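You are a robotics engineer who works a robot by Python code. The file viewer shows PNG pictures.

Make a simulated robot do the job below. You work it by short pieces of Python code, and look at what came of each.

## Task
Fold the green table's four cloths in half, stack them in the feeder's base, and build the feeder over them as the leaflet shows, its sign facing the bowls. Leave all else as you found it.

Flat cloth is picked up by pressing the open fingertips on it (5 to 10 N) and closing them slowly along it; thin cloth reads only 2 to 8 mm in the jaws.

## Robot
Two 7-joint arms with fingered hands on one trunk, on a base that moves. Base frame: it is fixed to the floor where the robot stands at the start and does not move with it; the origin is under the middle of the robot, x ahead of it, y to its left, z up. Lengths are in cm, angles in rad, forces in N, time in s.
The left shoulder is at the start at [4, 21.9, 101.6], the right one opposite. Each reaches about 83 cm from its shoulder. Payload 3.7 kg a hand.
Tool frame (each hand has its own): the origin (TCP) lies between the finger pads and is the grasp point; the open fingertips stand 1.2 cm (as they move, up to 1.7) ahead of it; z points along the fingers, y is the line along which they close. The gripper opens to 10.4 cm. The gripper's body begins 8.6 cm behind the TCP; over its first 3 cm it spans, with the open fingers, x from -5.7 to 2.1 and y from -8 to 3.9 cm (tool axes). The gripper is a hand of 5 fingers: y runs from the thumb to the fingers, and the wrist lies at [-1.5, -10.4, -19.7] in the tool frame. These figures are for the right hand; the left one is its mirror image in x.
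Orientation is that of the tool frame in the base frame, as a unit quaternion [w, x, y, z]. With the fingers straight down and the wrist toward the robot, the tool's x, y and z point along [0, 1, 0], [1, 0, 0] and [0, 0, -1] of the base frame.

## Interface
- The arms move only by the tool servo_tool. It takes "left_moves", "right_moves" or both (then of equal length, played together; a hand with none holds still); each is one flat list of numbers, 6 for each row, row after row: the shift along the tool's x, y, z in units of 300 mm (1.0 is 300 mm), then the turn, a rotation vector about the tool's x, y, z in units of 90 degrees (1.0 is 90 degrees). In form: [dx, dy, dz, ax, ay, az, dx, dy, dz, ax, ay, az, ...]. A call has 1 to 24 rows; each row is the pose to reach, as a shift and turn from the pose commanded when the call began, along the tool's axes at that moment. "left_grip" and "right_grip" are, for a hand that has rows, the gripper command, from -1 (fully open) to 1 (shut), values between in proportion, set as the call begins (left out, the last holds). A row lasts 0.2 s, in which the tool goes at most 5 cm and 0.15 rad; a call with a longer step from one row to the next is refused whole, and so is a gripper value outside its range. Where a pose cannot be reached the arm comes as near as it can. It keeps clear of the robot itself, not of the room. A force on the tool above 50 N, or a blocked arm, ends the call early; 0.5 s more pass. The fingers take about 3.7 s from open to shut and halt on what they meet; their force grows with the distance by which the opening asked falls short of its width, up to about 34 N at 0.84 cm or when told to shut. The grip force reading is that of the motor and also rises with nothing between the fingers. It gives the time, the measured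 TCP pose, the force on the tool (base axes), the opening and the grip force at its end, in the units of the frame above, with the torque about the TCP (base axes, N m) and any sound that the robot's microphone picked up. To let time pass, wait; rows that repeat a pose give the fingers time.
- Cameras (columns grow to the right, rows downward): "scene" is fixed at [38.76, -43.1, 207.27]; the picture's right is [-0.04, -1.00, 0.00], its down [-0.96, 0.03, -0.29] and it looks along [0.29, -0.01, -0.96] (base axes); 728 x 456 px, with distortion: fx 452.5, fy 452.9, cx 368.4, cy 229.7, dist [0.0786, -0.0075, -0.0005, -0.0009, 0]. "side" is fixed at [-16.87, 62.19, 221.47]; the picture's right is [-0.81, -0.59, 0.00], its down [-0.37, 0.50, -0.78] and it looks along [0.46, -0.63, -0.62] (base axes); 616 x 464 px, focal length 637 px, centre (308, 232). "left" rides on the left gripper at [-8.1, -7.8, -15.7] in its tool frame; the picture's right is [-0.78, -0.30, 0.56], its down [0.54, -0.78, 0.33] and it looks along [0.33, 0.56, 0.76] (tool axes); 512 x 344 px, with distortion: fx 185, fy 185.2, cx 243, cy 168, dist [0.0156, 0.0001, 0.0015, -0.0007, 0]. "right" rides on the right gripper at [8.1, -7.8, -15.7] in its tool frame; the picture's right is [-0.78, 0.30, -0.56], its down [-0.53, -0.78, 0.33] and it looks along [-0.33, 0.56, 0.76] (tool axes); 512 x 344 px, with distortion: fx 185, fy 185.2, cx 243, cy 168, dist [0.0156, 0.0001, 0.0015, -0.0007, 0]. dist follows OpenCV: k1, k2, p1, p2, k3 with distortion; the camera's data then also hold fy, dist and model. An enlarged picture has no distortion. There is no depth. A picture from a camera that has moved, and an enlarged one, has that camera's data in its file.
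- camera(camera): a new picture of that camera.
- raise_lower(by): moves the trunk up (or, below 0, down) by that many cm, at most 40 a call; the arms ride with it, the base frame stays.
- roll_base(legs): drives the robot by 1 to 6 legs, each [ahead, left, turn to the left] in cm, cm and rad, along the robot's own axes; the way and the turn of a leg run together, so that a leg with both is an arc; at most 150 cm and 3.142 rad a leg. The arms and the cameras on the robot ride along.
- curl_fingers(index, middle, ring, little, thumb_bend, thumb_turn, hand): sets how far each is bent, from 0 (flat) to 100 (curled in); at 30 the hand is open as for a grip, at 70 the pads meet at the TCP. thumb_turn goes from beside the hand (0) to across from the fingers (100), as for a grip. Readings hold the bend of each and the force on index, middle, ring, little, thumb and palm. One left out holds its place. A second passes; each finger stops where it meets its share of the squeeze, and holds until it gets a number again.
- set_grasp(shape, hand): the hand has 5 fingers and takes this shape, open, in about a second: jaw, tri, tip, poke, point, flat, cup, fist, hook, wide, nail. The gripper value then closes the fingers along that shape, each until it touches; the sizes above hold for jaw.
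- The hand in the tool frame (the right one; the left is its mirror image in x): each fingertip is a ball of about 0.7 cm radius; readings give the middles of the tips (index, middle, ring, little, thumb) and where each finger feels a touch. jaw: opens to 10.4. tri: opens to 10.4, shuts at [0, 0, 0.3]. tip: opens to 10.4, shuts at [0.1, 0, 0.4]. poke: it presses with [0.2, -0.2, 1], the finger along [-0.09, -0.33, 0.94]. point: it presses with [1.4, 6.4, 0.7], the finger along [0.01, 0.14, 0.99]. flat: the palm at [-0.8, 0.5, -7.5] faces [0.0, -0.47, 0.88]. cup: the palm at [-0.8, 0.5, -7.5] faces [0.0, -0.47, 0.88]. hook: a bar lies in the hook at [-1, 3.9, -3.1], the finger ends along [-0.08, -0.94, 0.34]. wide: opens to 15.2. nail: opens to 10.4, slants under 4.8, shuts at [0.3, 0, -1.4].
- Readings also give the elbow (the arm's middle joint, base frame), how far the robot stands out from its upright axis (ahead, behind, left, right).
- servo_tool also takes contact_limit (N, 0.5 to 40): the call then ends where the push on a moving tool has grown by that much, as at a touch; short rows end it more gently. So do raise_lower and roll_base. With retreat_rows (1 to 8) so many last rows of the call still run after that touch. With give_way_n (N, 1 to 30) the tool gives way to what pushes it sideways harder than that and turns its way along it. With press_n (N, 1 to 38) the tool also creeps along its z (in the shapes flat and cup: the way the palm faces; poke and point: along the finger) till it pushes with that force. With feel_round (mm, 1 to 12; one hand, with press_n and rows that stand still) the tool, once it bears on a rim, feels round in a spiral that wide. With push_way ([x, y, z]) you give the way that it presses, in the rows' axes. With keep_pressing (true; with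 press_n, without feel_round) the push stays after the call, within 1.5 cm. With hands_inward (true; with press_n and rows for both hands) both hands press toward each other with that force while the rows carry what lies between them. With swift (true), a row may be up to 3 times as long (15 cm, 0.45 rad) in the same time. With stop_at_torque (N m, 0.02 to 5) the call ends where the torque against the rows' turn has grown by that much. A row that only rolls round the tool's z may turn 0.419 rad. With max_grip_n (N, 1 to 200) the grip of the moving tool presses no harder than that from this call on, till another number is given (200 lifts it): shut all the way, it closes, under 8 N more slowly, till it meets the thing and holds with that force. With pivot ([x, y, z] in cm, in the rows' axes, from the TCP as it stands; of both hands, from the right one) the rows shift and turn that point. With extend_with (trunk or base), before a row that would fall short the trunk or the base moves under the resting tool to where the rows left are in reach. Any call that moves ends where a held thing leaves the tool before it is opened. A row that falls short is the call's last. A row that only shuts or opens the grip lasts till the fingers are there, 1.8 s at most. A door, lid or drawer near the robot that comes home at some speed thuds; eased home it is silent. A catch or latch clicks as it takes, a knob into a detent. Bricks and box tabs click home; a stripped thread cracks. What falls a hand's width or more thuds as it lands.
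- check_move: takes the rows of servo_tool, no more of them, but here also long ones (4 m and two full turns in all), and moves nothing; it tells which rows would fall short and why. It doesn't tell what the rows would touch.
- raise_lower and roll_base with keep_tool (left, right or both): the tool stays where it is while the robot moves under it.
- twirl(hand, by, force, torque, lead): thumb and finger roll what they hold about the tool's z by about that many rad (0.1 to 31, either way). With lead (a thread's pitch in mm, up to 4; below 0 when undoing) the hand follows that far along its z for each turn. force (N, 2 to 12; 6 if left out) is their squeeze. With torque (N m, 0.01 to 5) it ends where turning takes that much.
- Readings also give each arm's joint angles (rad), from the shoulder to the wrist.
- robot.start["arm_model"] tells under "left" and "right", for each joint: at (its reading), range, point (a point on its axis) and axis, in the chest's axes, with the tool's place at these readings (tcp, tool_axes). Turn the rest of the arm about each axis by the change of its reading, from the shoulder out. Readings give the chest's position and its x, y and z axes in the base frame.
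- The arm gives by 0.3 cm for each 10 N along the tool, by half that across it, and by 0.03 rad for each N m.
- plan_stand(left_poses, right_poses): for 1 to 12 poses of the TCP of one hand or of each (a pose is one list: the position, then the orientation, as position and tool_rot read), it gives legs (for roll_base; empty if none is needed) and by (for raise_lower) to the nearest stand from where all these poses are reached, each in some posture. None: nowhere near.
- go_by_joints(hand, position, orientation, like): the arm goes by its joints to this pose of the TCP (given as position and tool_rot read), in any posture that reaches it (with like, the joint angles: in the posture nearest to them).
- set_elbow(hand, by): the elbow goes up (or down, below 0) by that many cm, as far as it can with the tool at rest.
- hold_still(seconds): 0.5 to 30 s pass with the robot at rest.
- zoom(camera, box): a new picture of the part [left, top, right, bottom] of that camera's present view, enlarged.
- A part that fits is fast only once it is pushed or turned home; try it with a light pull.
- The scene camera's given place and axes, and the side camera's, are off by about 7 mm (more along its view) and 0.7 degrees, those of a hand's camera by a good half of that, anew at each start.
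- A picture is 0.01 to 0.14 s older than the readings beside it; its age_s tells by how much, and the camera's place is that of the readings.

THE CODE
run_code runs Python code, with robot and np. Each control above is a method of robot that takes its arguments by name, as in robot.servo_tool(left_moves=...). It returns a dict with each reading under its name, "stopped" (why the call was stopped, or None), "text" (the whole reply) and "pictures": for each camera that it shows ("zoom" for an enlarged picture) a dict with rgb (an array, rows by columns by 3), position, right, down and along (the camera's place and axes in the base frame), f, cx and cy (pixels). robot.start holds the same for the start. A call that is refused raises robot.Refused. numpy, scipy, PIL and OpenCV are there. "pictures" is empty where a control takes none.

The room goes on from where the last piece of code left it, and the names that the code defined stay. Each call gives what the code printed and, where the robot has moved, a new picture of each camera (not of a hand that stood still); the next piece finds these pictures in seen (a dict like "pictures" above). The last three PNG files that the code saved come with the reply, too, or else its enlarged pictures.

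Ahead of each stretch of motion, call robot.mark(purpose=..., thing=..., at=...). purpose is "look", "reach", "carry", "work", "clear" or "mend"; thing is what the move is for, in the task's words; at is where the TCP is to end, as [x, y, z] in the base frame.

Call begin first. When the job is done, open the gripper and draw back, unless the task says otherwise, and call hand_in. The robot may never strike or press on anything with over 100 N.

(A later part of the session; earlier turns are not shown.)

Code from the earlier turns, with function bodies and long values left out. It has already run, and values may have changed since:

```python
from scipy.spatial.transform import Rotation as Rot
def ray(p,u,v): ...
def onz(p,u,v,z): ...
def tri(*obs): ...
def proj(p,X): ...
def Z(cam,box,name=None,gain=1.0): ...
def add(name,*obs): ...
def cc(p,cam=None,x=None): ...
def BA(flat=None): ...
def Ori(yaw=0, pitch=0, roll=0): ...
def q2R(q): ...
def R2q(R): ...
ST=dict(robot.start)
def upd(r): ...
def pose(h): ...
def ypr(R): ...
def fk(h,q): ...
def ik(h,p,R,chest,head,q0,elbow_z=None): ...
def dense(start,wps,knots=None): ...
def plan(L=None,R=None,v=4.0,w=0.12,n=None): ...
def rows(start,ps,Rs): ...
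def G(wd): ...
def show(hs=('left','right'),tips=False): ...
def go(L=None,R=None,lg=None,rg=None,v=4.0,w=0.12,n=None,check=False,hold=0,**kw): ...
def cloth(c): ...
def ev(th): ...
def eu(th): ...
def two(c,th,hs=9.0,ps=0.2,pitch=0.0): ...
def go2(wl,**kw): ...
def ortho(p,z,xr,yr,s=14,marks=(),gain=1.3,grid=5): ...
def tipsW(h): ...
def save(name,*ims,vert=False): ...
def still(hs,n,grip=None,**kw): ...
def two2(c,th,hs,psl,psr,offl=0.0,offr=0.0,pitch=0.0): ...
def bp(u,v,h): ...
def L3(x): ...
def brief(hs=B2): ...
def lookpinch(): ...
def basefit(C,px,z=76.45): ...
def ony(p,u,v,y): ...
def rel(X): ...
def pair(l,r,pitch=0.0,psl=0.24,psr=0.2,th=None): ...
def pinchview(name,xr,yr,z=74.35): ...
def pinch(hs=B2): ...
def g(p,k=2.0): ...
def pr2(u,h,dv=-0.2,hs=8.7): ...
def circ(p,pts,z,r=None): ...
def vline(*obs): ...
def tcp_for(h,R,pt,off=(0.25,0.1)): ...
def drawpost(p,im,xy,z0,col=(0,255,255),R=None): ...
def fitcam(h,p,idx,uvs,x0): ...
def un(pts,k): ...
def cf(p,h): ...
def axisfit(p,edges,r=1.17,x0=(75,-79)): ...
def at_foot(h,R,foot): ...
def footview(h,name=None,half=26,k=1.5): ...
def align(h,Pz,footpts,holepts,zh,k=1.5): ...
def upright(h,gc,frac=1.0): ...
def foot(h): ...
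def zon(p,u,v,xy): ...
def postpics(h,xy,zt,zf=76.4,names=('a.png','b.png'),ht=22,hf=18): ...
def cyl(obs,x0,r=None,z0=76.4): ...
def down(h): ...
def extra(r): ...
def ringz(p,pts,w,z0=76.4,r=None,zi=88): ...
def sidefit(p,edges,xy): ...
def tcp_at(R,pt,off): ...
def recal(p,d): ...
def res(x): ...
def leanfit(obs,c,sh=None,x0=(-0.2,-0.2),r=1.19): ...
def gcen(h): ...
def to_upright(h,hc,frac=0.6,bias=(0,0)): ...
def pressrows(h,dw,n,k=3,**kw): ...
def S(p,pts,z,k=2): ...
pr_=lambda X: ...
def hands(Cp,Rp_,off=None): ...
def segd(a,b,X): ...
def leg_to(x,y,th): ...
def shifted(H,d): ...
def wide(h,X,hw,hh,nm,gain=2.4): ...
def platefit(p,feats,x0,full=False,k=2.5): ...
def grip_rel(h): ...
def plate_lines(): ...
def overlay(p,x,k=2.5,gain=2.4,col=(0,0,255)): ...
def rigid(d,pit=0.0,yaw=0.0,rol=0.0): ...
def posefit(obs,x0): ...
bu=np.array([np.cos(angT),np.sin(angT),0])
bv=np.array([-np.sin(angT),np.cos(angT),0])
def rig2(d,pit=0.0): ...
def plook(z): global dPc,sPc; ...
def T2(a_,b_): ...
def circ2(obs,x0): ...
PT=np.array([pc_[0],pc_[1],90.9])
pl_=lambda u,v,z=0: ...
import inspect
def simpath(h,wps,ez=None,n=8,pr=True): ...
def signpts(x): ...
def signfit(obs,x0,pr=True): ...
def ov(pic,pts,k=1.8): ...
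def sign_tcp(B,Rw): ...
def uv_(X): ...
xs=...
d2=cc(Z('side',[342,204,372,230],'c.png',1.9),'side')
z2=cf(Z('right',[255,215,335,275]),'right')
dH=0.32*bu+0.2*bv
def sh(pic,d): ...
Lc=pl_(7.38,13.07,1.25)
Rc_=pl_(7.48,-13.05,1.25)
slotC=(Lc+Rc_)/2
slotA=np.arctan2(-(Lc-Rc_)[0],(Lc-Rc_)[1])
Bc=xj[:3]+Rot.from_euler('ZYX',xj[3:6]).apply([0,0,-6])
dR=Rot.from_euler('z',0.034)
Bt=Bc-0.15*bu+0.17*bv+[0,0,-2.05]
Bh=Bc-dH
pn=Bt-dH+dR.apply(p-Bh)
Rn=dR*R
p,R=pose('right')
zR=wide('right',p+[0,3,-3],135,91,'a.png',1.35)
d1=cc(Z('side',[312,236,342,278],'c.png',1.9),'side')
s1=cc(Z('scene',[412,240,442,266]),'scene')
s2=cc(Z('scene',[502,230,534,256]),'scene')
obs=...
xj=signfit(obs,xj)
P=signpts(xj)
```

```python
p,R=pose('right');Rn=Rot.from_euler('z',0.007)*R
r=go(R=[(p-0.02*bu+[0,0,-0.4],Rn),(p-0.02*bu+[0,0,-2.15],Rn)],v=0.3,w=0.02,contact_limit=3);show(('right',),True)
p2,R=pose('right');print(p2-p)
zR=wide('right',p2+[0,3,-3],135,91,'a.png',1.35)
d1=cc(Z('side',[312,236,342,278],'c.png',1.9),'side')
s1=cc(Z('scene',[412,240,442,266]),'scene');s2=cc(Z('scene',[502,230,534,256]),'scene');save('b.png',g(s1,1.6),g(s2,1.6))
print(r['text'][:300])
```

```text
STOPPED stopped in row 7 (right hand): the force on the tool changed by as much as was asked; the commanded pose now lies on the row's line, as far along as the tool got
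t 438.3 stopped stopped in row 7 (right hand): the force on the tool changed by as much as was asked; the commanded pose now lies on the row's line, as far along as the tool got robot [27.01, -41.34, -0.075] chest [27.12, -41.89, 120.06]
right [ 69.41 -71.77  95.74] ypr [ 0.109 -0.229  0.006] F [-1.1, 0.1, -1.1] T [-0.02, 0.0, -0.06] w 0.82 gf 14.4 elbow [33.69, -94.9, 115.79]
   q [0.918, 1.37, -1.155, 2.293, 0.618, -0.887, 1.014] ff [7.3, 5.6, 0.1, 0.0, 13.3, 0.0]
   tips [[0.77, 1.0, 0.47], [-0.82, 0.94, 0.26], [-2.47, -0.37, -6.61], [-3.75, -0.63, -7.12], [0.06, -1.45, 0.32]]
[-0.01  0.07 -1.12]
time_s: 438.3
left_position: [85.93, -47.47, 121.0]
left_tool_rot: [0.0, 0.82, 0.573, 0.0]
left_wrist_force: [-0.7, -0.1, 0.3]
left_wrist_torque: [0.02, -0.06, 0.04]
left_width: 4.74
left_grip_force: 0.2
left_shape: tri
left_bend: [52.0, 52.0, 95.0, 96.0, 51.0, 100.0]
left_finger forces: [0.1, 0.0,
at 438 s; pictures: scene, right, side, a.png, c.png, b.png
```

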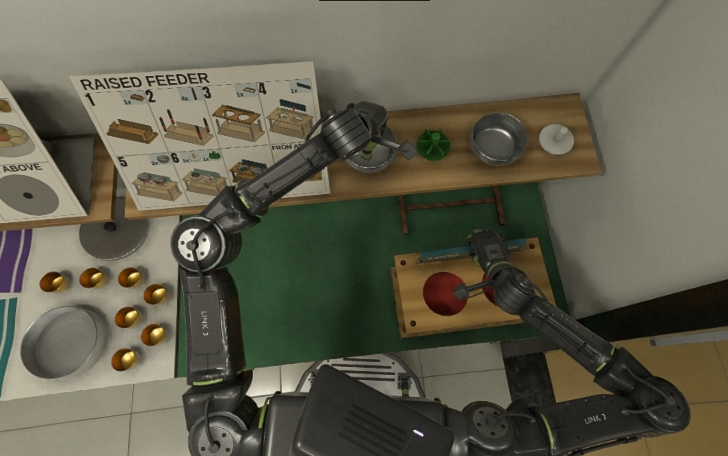

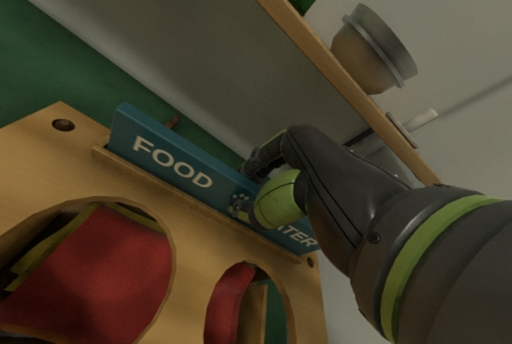

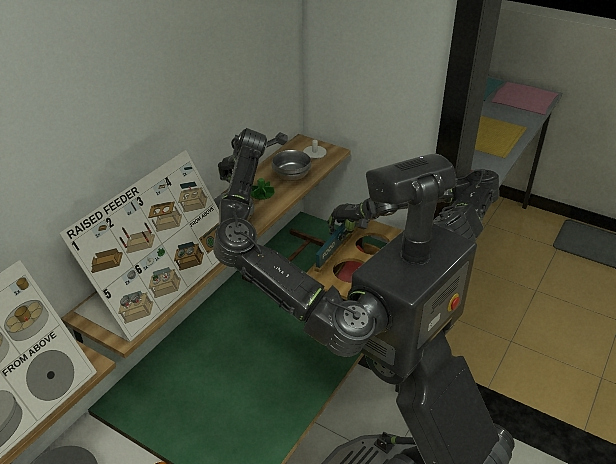

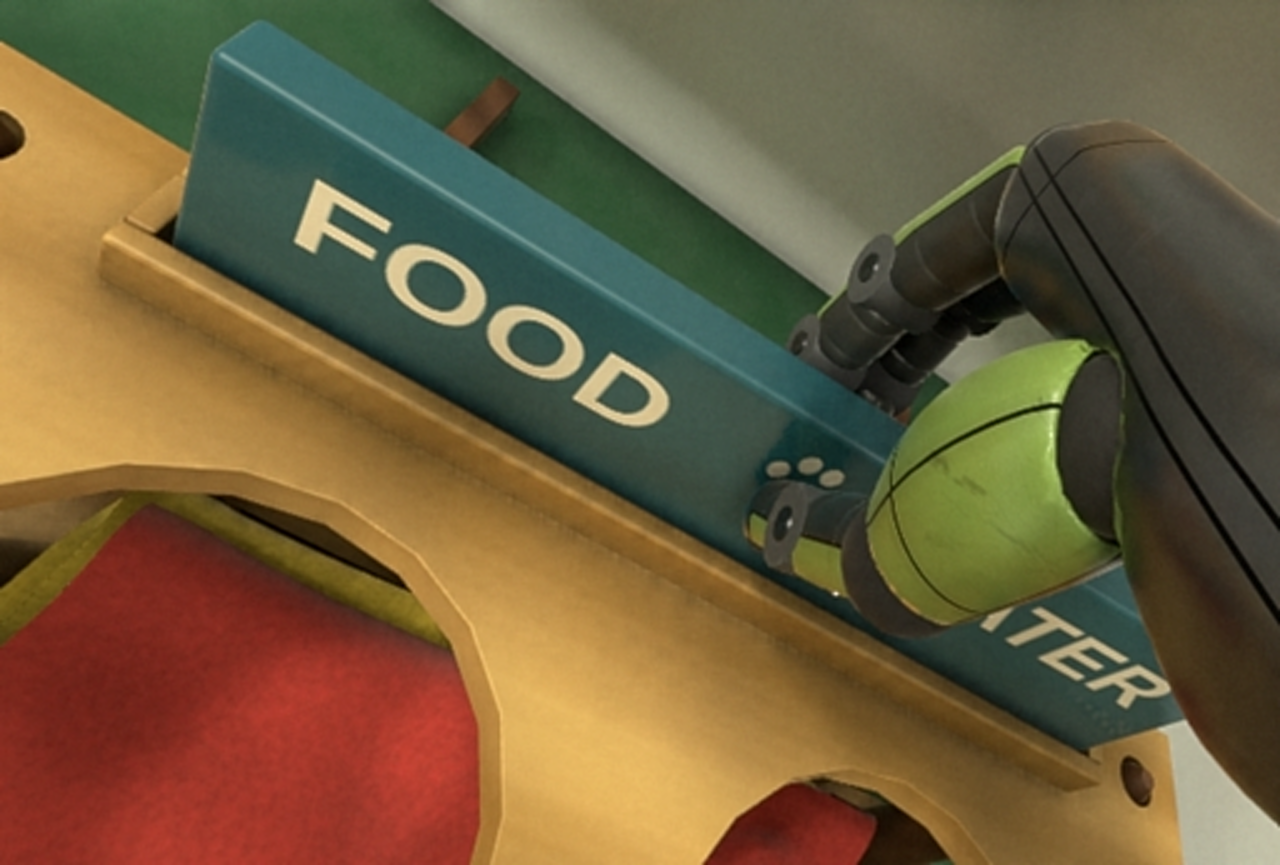

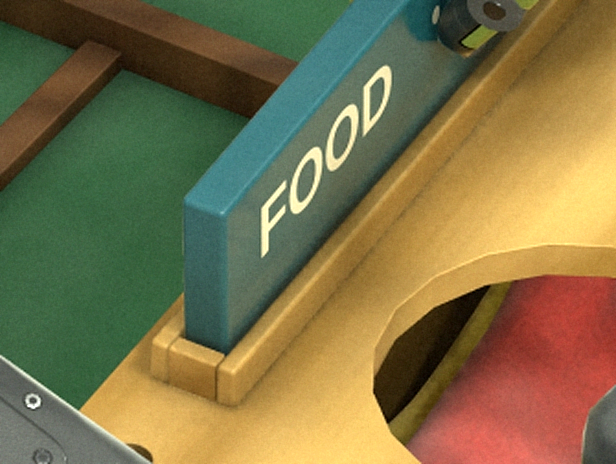

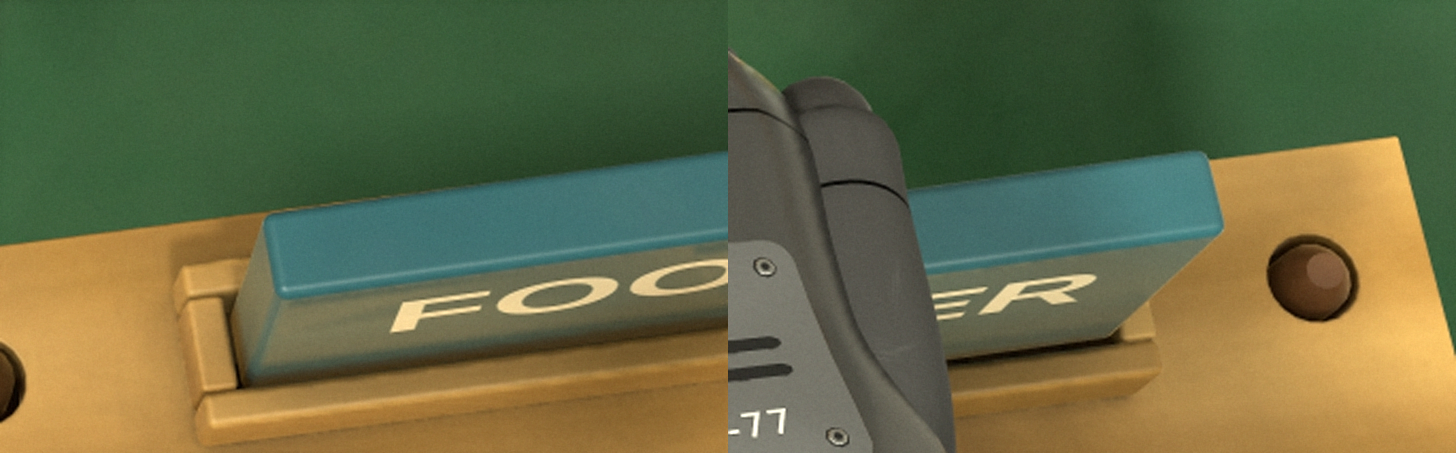

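```python
p,R=pose('right')
r=go(R=[(p+[0,0,-1.15],R)],v=0.25,contact_limit=3.5);show(('right',),True)
p2,R=pose('right');print(p2-p)
d1=cc(Z('side',[312,236,342,278],'c.png',1.9),'side')
s1=cc(Z('scene',[412,240,442,266]),'scene');s2=cc(Z('scene',[502,230,534,256]),'scene');save('b.png',g(s1,1.6),g(s2,1.6))
print([l for l in r['text'].split('\n') if 'sound' in l or 'click' in l or 'heard' in l])
```

```text
STOPPED stopped in row 6 (right hand): the force on the tool changed by as much as was asked; the commanded pose now lies on the row's line, as far along as the tool got
t 440.0 stopped stopped in row 6 (right hand): the force on the tool changed by as much as was asked; the commanded pose now lies on the row's line, as far along as the tool got robot [27.01, -41.34, -0.075] chest [27.11, -41.88, 120.06]
right [ 69.42 -71.79  95.13] ypr [ 0.109 -0.228  0.008] F [-1.0, 0.0, -0.7] T [0.0, -0.01, -0.06] w 0.82 gf 14.1 elbow [33.7, -94.89, 115.61]
   q [0.901, 1.367, -1.161, 2.286, 0.595, -0.873, 1.023] ff [7.4, 5.5, 0.0, 0.0, 13.4, 0.1]
   tips [[0.77, 1.0, 0.47], [-0.82, 0.94, 0.26], [-2.47, -0.37, -6.61], [-3.75, -0.63, -7.12], [0.06, -1.45, 0.32]]
[ 0.01 -0.02 -0.61]
[]
at 440 s; pictures: scene, right, side, c.png, b.png
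```

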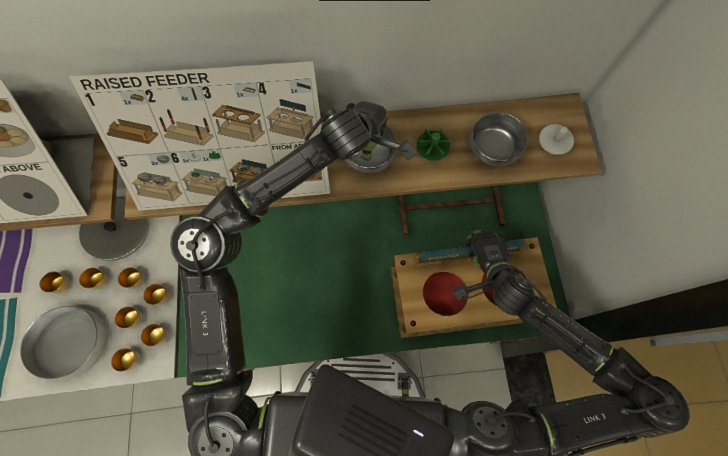

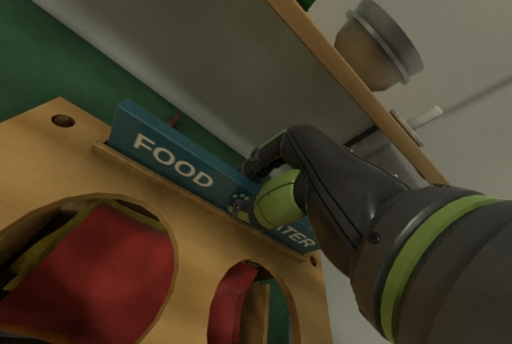

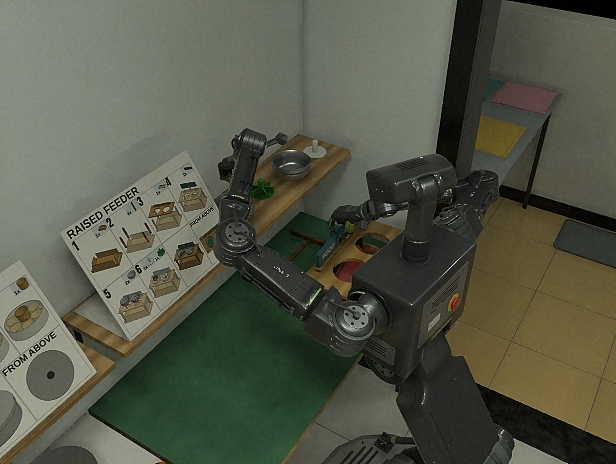

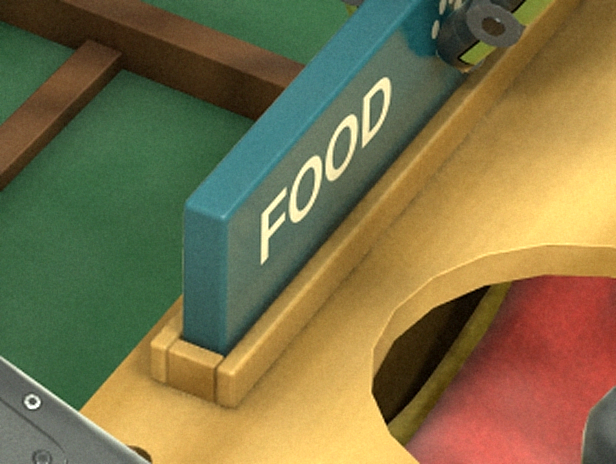

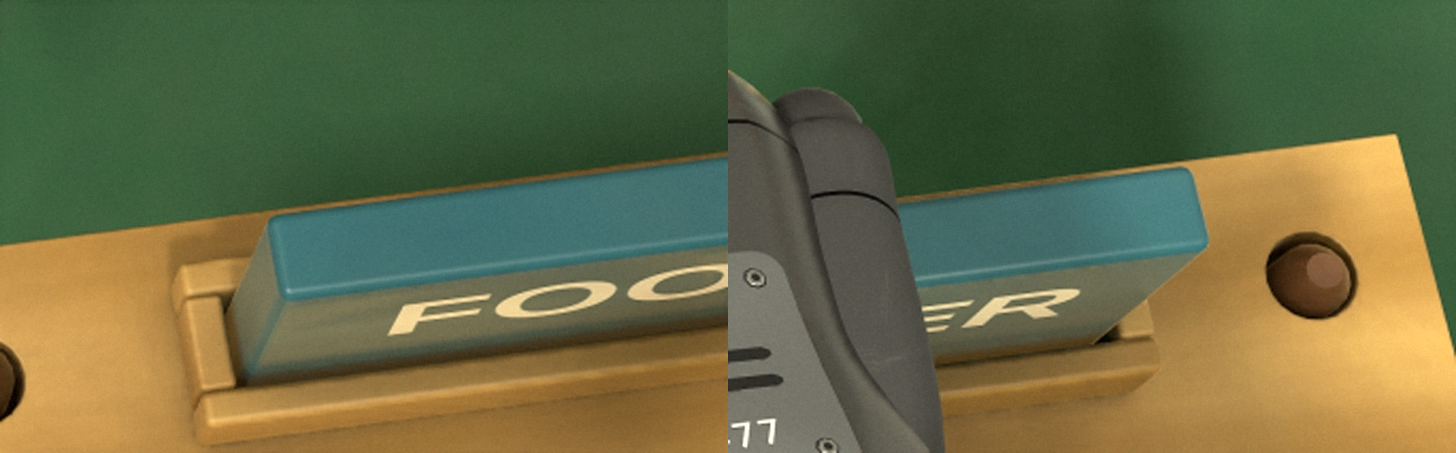

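```python
d2=cc(Z('side',[342,204,372,230],'c.png',1.9),'side')
xj2=signfit([(s1,1,{'TNL':(283,299),'TFL':(268,216)},.25),(d1,1,{'TNL':(225,219),'TFL':(184,200)},.4),(s2,1,{'TFR':(463,166),'TNR':(482,248)},.25)],xj+[0,0,-1.8,0,0,0])
P=signpts(xj2)
for k in P: print(k,uv_(P[k]))
print(uv_(tri((s1,283,299),(d1,225,219))[0]),uv_(tri((s1,268,216),(d1,184,200))[0]))
```

```text
[ 69.472 -71.535  97.269   0.095  -0.107  -0.02 ] res [-0.6 -0.8  0.  -0.2  0.3  0.   1.   0.3  0.3  0.3 -0.3 -0.3]
TNL [ 6.85 12.88  6.05]
TFL [ 8.09 12.88  6.18]
TFR [  8.05 -12.71   6.69]
TNR [  6.81 -12.71   6.56]
BNL [ 7.49 12.76  0.08]
BNR [  7.45 -12.83   0.59]
BFL [ 8.73 12.76  0.22]
BFR [  8.69 -12.83   0.72]
[ 6.83 12.86  6.03] [ 8.11 12.9   6.2 ]
at 440 s; pictures: c.png
```

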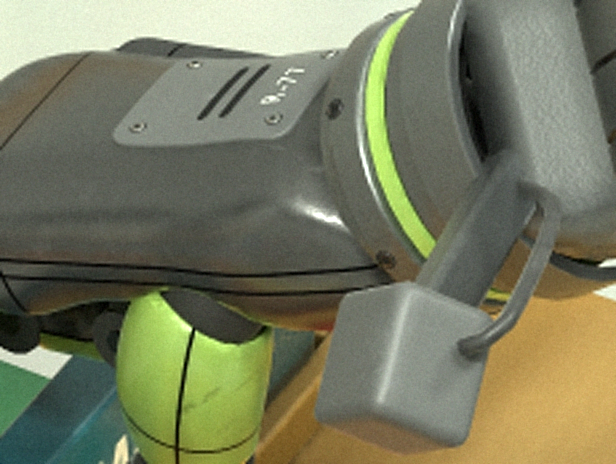

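```python
PT2=PT-0.29*bu
hole=lambda s,z=0: PT2-1.45*bu+s*7.54*bv+[0,0,z]
RbR=Ori(-0.35,0,0);RpR=Ori(-0.85,0,0);RbL=Ori(-0.5,0,0);RpL=Ori(-1.25,0,0)
print('right');o=simpath('right',[(np.array([70,-72,103.]),Ori(0.1,-0.22,0)),(np.array([73,-73,114.]),Ori(0,-0.15,0)),(np.array([90.4,-76.1,120.]),RbR),(np.array([90.4,-76.1,113.3]),RbR),(np.array([88,-76.1,120.]),RbR),(np.array([70,-78,117.]),Ori(-0.6,0,0)),(hole(-1,12),RpR),(hole(-1,1.1),RpR)],n=2)
print('left');o=simpath('left',[(np.array([89.4,-47.2,113.4]),RbL),(np.array([88,-47.2,120]),RbL),(np.array([70,-57,117.]),Ori(-0.95,0,0)),(hole(1,12),RpL),(hole(1,1.1),RpL)],n=2)
```

```text
right
[ 69.7 -71.9  99.1] e 0.0 elb [ 34.  -95.1 116.8] wr [ 55.4 -75.  116. ] q [ 0.99  1.38 -1.11  2.31  0.75 -0.94  0.95]
[ 70. -72. 103.] e 0.0 elb [ 34.5 -95.1 117.4] wr [ 55.7 -74.9 120. ] q [ 1.08  1.38 -1.05  2.31  0.9  -1.04  0.88]
[ 71.5 -72.5 108.5] e 0.0 elb [ 37.6 -94.5 117.9] wr [ 57.7 -74.7 126. ] q [ 1.24  1.28 -0.98  2.22  1.08 -1.25  0.81]
[ 73. -73. 114.] e 0.0 elb [ 41.2 -93.3 119.1] wr [ 59.7 -74.5 131.9] q [ 1.41  1.17 -0.94  2.09  1.18 -1.45  0.77]
[ 81.7 -74.6 117. ] e 0.0 elb [ 49.1 -88.8 121. ] wr [ 69.7 -74.1 135.9] q [ 1.56  0.88 -1.03  1.65  1.08 -1.58  0.73]
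[ 90.4 -76.1 120. ] e 0.0 elb [ 55.6 -81.3 125.3] wr [ 80.1 -73.9 139.7] q [ 1.73  0.56 -1.12  1.02  0.99 -1.58  0.61]
[ 90.4 -76.1 116.6] e 0.0 elb [ 55.1 -82.3 123.3] wr [ 80.1 -73.9 136.4] q [ 1.66  0.6  -1.12  1.1   0.98 -1.54  0.65]
[ 90.4 -76.1 113.3] e 0.0 elb [ 54.7 -83.1 121.5] wr [ 80.1 -73.9 133. ] q [ 1.59  0.64 -1.13  1.17  0.96 -1.5   0.69]
[ 89.2 -76.1 116.6] e 0.0 elb [ 54.5 -83.3 123. ] wr [ 78.9 -73.9 136.4] q [ 1.65  0.64 -1.12  1.18  0.99 -1.57  0.68]
[ 88.  -76.1 120. ] e 0.0 elb [ 54.3 -83.2 124.7] wr [ 77.7 -73.9 139.7] q [ 1.71  0.64 -1.1   1.18  1.01 -1.63  0.67]
[ 79.  -77.  118.5] e 0.0 elb [ 49.2 -88.7 122.7] wr [ 69.  -73.6 138.2] q [ 1.64  0.88 -1.07  1.64  1.05 -1.81  0.96]
[ 70. -78. 117.] e 0.0 elb [ 43.7 -92.2 121.9] wr [ 60.5 -73.3 136.7] q [ 1.61  1.09 -1.02  2.    1.15 -1.94  1.21]
[ 65.5 -79.  110. ] e 0.0 elb [ 38.7 -94.2 119.9] wr [ 56.7 -73.2 129.7] q [ 1.46  1.26 -1.08  2.24  1.11 -1.88  1.44]
[ 61.  -80.  102.9] e 0.0 elb [ 34.  -95.3 119.2] wr [ 53.  -73.1 122.6] q [ 1.31  1.41 -1.18  2.42  0.99 -1.79  1.67]
[ 61.  -80.   97.4] e 0.0 elb [ 33.7 -95.3 118.1] wr [ 53.  -73.1 117.2] q [ 1.18  1.41 -1.29  2.42  0.82 -1.67  1.75]
[ 61. -80.  92.] e 0.0 elb [ 34.2 -95.1 116.7] wr [ 53.  -73.1 111.7] q [ 1.06  1.38 -1.39  2.37  0.65 -1.57  1.83]
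left
[ 87.7 -47.3 117.2] e 0.0 elb [ 63.2 -18.1 129.1] wr [ 78.8 -41.6 136.9] q [ 1.85  0.2  -1.47  1.14  1.38 -1.3   0.63]
[ 89.4 -47.2 113.4] e 0.0 elb [ 63.8 -18.  126.7] wr [ 81.  -40.9 133.1] q [ 1.78  0.2  -1.48  1.1   1.38 -1.22  0.52]
[ 88.7 -47.2 116.7] e 0.0 elb [ 63.4 -18.2 128.4] wr [ 80.3 -40.9 136.4] q [ 1.83  0.19 -1.45  1.08  1.41 -1.27  0.51]
[ 88.  -47.2 120. ] e 0.0 elb [ 62.9 -18.7 130.1] wr [ 79.6 -40.9 139.7] q [ 1.88  0.18 -1.43  1.05  1.45 -1.32  0.49]
[ 79.  -52.1 118.5] e 0.0 elb [ 63.  -17.6 129.6] wr [ 72.2 -44.  138.2] q [ 1.87  0.21 -1.4   1.38  1.47 -1.31  0.58]
[ 70. -57. 117.] e 0.0 elb [ 63.2 -19.3 129.3] wr [ 65.1 -47.6 136.7] q [ 1.86  0.16 -1.37  1.59  1.49 -1.28  0.63]
[ 64.8 -61.  110. ] e 0.0 elb [ 64.  -22.  125.9] wr [ 61.4 -51.  129.7] q [ 1.75  0.08 -1.45  1.71  1.37 -1.17  0.69]
[ 59.6 -65.  102.9] e 0.0 elb [ 64.  -25.9 122.2] wr [ 57.8 -54.6 122.6] q [ 1.64 -0.05 -1.55  1.73  1.24 -1.06  0.71]
[ 59.6 -65.   97.4] e 0.0 elb [ 64. -26. 119.] wr [ 57.8 -54.6 117.2] q [ 1.54 -0.05 -1.64  1.73  1.11 -1.    0.74]
[ 59.6 -65.   92. ] e 0.0 elb [ 63.7 -26.1 115.7] wr [ 57.8 -54.6 111.7] q [ 1.44 -0.05 -1.72  1.7   0.99 -0.93  0.76]
at 440 s; pictures: none, as the robot has not moved
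```

```python
p,R=pose('right')
robot.mark(purpose='clear',thing='sign',at=[float(x) for x in p+[0,0,5]])
r=still(['right'],3,grip=G(3.4));show(('right',),True)
if ST['right_width']>2.2:
    robot.mark(purpose='reach',thing='bowls',at=[89.5,-76.1,119.])
    pL,RL=pose('left')
    r=go(R=[(p+[0,0,4.5],R),(np.array([70.5,-72.3,108.]),Ori(0.05,-0.2,0)),(np.array([77,-73.8,117.5]),Ori(-0.1,-0.12,0)),(np.array([89.5,-76.1,119.]),RbR)],
         L=[(pL,RL),(pL+[0.3,0,-0.2],RL),(pL+[1.5,0.1,-1],Ori(-0.42,0,0)),(np.array([88.8,-47.2,119.]),RbL)],rg=-1,lg=-1,v=3.5);show()
```

```text
t 441.9 stopped None robot [27.01, -41.34, -0.075] chest [27.11, -41.87, 120.06]
right [ 69.41 -71.8   95.11] ypr [ 0.109 -0.23   0.004] F [-0.6, 0.1, 0.3] T [-0.01, -0.04, -0.05] w 3.46 gf 0.0 elbow [33.7, -94.89, 115.61]
   q [0.901, 1.368, -1.161, 2.286, 0.592, -0.871, 1.025] ff [0.0, 0.0, 0.0, 0.1, 0.0, 0.0]
   tips [[0.95, 2.46, 0.38], [-0.77, 2.34, 0.43], [-2.45, -0.63, -5.49], [-3.62, -0.78, -6.17], [0.03, -2.47, 0.34]]
t 446.0 stopped None robot [27.01, -41.34, -0.075] chest [27.25, -41.78, 120.06]
left [ 88.81 -47.22 119.03] ypr [-0.5    0.004  0.   ] F [-0.4, -0.2, 0.4] T [0.04, -0.03, 0.03] w 10.29 gf 0.0 elbow [62.81, -18.9, 129.59]
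   q [1.866, 0.175, -1.419, 1.03, 1.431, -1.311, 0.471] ff [0.0, 0.0, 0.0, 0.0, 0.0, 0.1]
right [ 89.39 -75.89 119.05] ypr [-0.345 -0.004  0.002] F [-0.4, 0.3, 0.2] T [-0.04, -0.05, -0.03] w 9.76 gf 0.0 elbow [54.89, -82.1, 123.81]
   q [1.67, 0.593, -1.044, 1.127, 0.942, -1.621, 0.634] ff [0.0, 0.0, 0.1, 0.1, 0.0, 0.0]
at 446 s; pictures: scene, right, left, side
```

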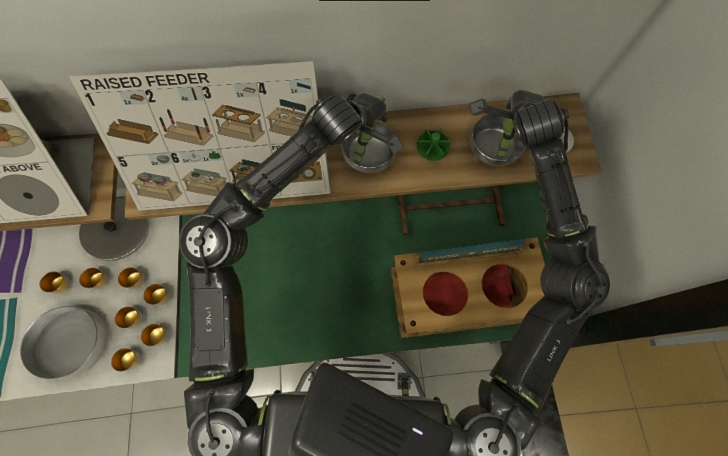

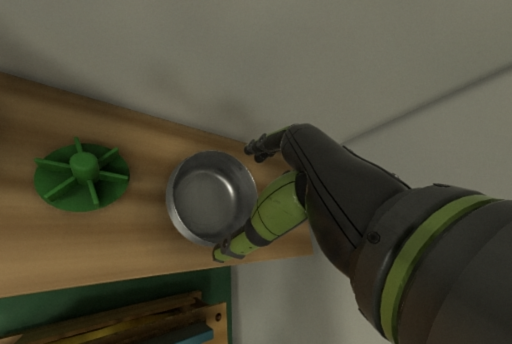

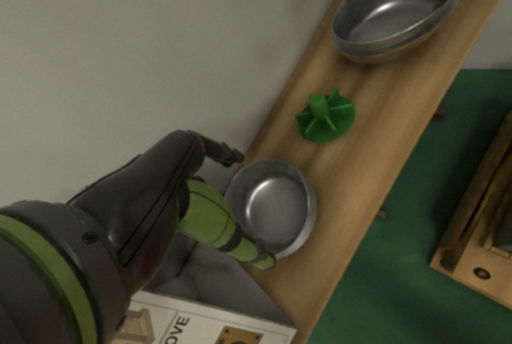

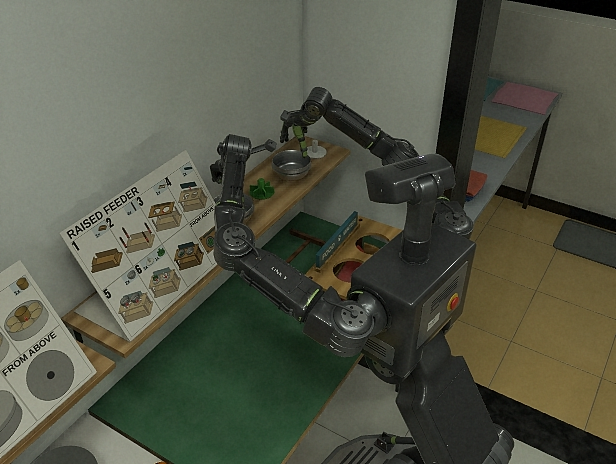

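```python
r=upd(robot.set_grasp(shape='wide',hand='left'));r=upd(robot.set_grasp(shape='wide',hand='right'));show(tips=True)
zL=wide('left',np.array([89.5,-47.2,113.]),80,54,'a.png',1.8)
zR=wide('right',np.array([90.4,-76.1,113.]),80,54,'b.png',1.8)
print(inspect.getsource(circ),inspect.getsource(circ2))
```

```text
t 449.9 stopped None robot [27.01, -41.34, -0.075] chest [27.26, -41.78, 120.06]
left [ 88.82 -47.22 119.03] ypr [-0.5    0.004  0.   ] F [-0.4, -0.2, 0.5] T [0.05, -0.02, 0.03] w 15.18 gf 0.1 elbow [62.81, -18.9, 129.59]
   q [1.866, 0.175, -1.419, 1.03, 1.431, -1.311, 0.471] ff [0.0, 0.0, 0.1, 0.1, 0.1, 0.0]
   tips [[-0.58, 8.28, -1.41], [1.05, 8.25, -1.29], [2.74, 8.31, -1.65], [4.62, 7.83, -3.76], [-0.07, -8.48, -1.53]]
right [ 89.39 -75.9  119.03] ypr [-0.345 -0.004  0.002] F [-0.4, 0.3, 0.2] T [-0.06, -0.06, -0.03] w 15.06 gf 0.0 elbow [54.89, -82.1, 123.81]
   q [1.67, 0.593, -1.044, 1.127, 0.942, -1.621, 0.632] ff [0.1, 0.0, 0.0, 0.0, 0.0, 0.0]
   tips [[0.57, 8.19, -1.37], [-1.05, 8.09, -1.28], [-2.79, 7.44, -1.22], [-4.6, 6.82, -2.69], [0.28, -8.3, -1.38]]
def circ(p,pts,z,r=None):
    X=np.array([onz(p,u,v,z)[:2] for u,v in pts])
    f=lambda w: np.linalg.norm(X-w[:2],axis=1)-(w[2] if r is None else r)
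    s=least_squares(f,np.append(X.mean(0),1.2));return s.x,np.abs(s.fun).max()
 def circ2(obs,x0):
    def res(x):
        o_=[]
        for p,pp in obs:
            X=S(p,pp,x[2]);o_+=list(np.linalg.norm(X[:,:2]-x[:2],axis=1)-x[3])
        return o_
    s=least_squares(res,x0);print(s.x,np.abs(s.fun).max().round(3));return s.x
at 450 s; pictures: scene, right, left, side, a.png, b.png
```

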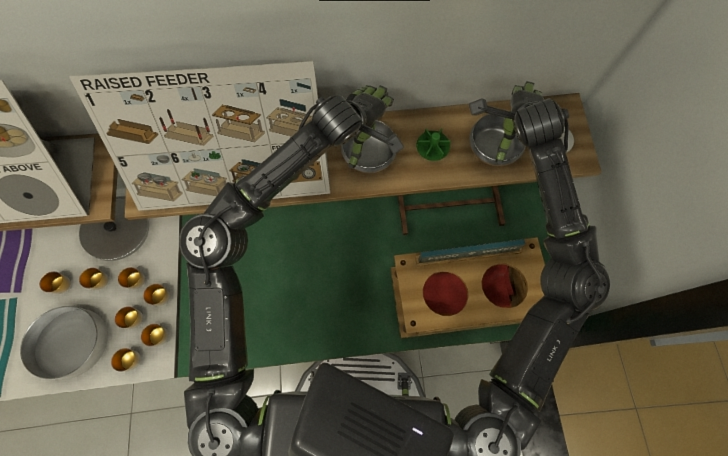

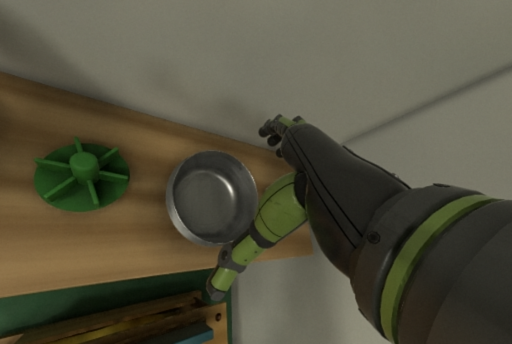

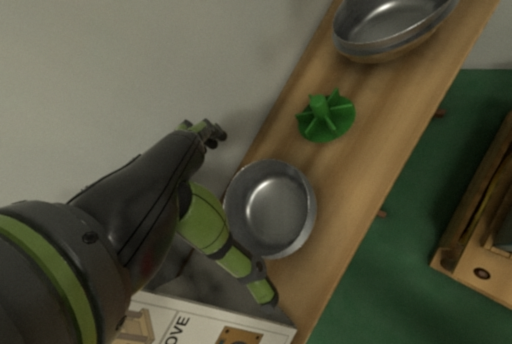

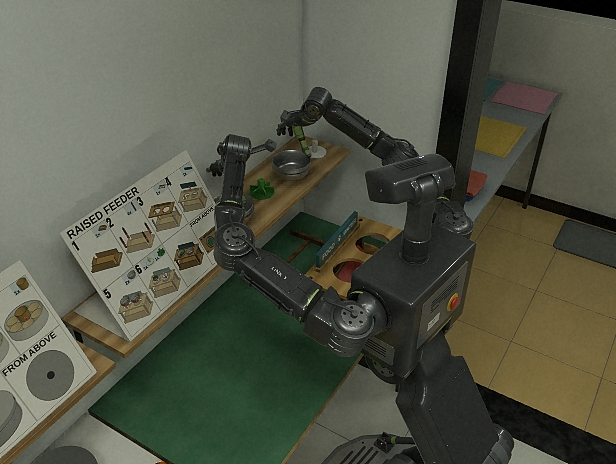

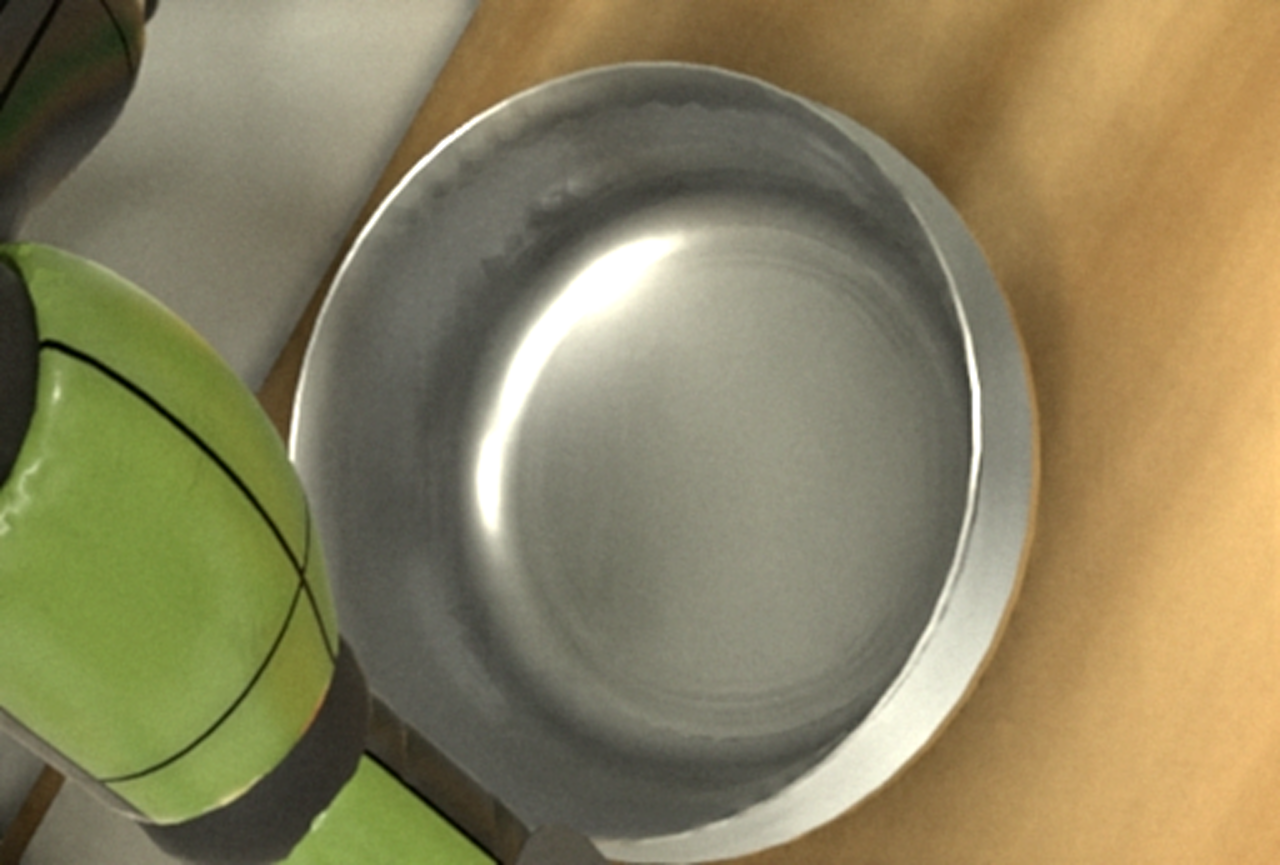

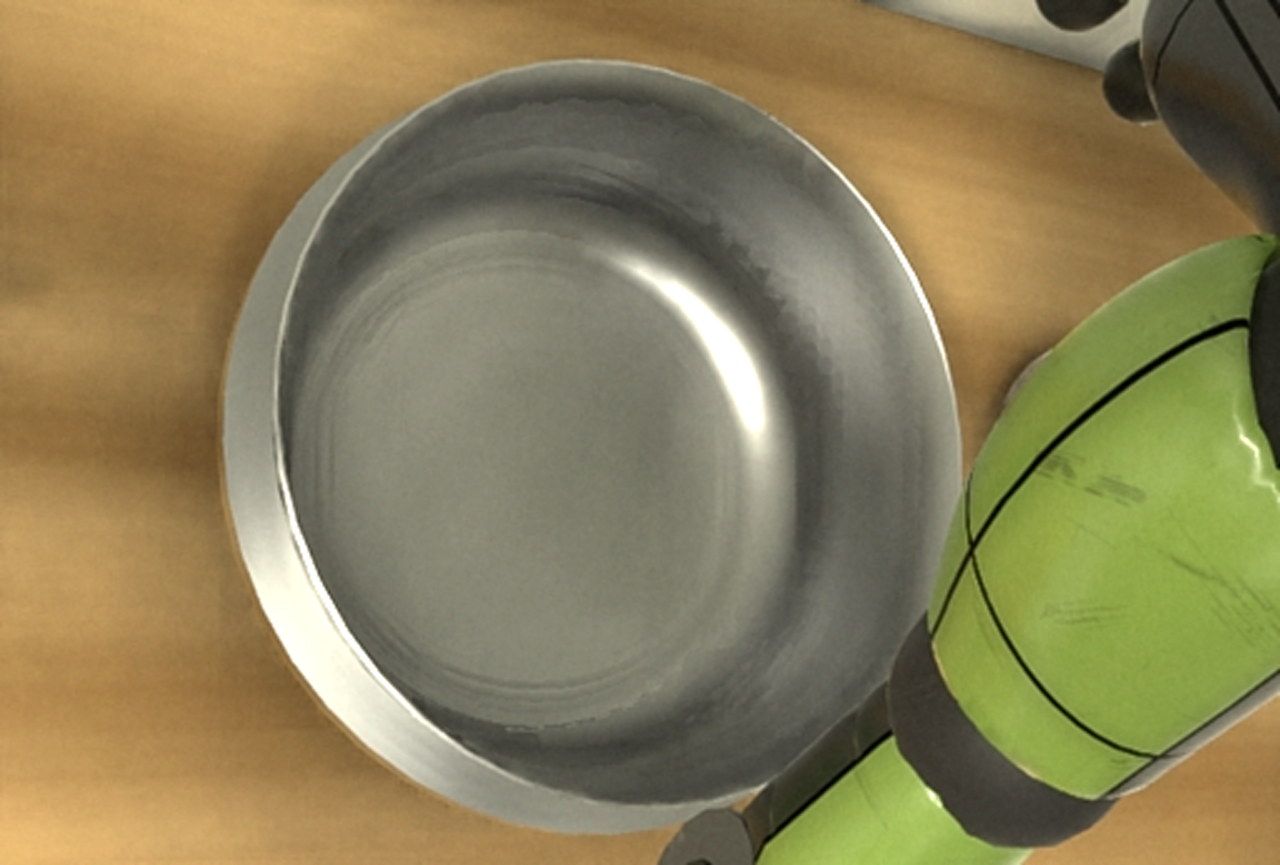

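```python
ptsL=[(660,62),(520,95),(400,185),(325,300),(290,440),(790,93),(915,208),(973,360),(972,520),(920,650),(830,752),(700,828)]
ptsR=[(590,60),(740,97),(870,205),(940,335),(962,465),(440,97),(330,205),(277,380),(290,520),(360,650),(480,760),(640,806)]
for nm,pic,pts in (('L',zL,ptsL),('R',zR,ptsR)):
    for z in (113.8,114.0,114.2,114.4):
        print(nm,z,circ(pic,un(pts,2.5),z))
flL=[(1041,470),(1020,330),(945,195),(1015,610),(930,745),(800,840)];flR=[(218,440),(240,310),(320,180),(245,590),(340,725),(480,815)]
for z in (112.1,112.3,112.5): print(z,circ(zL,un(flL,2.5),z,6.4),circ(zR,un(flR,2.5),z,6.4))
```

```text
L 113.8 (array([ 90.045, -46.964,   6.181]), np.float64(0.04969677067513256))
L 114.0 (array([ 89.931, -46.996,   6.123]), np.float64(0.04922575063338641))
L 114.2 (array([ 89.817, -47.029,   6.064]), np.float64(0.0487547306268965))
L 114.4 (array([ 89.703, -47.061,   6.005]), np.float64(0.04828371060923953))
R 113.8 (array([ 90.737, -76.149,   6.094]), np.float64(0.05229606066531467))
R 114.0 (array([ 90.671, -76.049,   6.036]), np.float64(0.05179921389216702))
R 114.2 (array([ 90.605, -75.949,   5.978]), np.float64(0.051302367119551384))
R 114.4 (array([ 90.539, -75.85 ,   5.92 ]), np.float64(0.05080552034514607))
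112.1 (array([ 89.824, -47.004,   1.2  ]), np.float64(0.023201872222665898)) (array([ 90.672, -76.091,   1.2  ]), np.float64(0.053808706919157956))
112.3 (array([ 89.781, -47.011,   1.2  ]), np.float64(0.02186037234095295)) (array([ 90.637, -76.06 ,   1.2  ]), np.float64(0.06251971770652531))
112.5 (array([ 89.739, -47.018,   1.2  ]), np.float64(0.02660736258112184)) (array([ 90.602, -76.03 ,   1.2  ]), np.float64(0.07112916994993679))
at 450 s; pictures: none, as the robot has not moved
```

```python
cL=np.array([89.8,-47.02,113.35]);cR=np.array([90.7,-76.1,113.05])
tL=tcp_at(RbL,cL,[0.5,-0.05,0]);tR=tcp_at(RbR,cR,[-0.5,-0.05,0])
robot.mark(purpose='reach',thing='bowls',at=[float(x) for x in tL])
r=go(L=[(tL+[0,0,2.5],RbL),(tL,RbL)],R=[(tR+[0,0,2.5],RbR),(tR,RbR)],v=1.5);show();print(tL,tR)
GW=lambda w: float(np.clip(1-2*w/15.2,-1,1))
r=still(['left','right'],5,grip=GW(11.0),max_grip_n=14);show(tips=True);print(ST.get('left_touch'),ST.get('right_touch'))
zL=wide('left',cL,110,74,'a.png',1.8)
zR=wide('right',cR,110,74,'b.png',1.8)
Z('side',[268,128,322,185],'c.png',1.6)
```

```text
t 452.1 stopped None robot [27.01, -41.34, -0.075] chest [27.27, -41.78, 120.1]
left [ 89.59 -47.6  113.4 ] ypr [-0.5   -0.007 -0.004] F [-0.5, -0.2, 0.1] T [0.02, -0.06, 0.03] w 15.18 gf 0.0 elbow [63.6, -18.0, 126.5]
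   q [1.765, 0.202, -1.447, 1.107, 1.354, -1.223, 0.525] ff [0.0, 0.0, 0.0, 0.1, 0.0, 0.1]
right [ 90.95 -75.75 113.05] ypr [-0.353  0.002  0.001] F [-0.5, 0.2, 0.4] T [-0.03, -0.05, -0.02] w 15.12 gf 0.1 elbow [54.99, -82.3, 121.01]
   q [1.567, 0.602, -1.082, 1.143, 0.918, -1.517, 0.681] ff [0.1, 0.0, 0.0, 0.0, 0.0, 0.0]
[ 89.604 -47.483 113.35 ] [ 90.918 -75.647 113.05 ]
t 453.4 stopped stopped in row 1 (right hand): the held thing left the tool; the commanded pose is now the measured one robot [27.01, -41.34, -0.075] chest [27.22, -41.76, 120.1]
left [ 89.55 -47.53 113.48] ypr [-0.499 -0.005 -0.003] F [-0.9, 0.7, 1.2] T [0.03, 0.05, -0.01] w 12.1 gf 14.0 elbow [63.6, -18.0, 126.5]
   q [1.765, 0.202, -1.447, 1.103, 1.356, -1.225, 0.524] ff [8.7, 3.1, 0.0, 0.0, 12.4, 0.0]
   tips [[-0.62, 6.24, 0.05], [1.14, 6.3, 0.01], [2.82, 6.27, -0.17], [4.27, 5.84, -1.9], [-0.01, -6.9, -0.28]]
right [ 90.91 -75.71 113.1 ] ypr [-0.353  0.002  0.001] F [-0.5, 0.3, 0.4] T [-0.04, -0.04, -0.02] w 12.38 gf 7.0 elbow [54.99, -82.3, 121.01]
   q [1.569, 0.602, -1.082, 1.143, 0.918, -1.518, 0.681] ff [0.0, 0.0, 0.1, 0.1, 0.0, 0.1]
   tips [[0.57, 6.62, -0.18], [-1.09, 6.61, 0.0], [-2.86, 6.24, -0.24], [-4.3, 5.83, -1.99], [0.01, -7.3, -0.5]]
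[[-0.69, 5.72, -0.78], [1.08, 5.85, 0.11], None, None, [0.02, -6.21, -0.78]] [[0.78, 0.53, 0.27], [-0.77, 0.41, 0.18], None, None, [-0.07, -0.88, 0.45]]
at 454 s; pictures: scene, right, left, side, a.png, b.png, c.png
```

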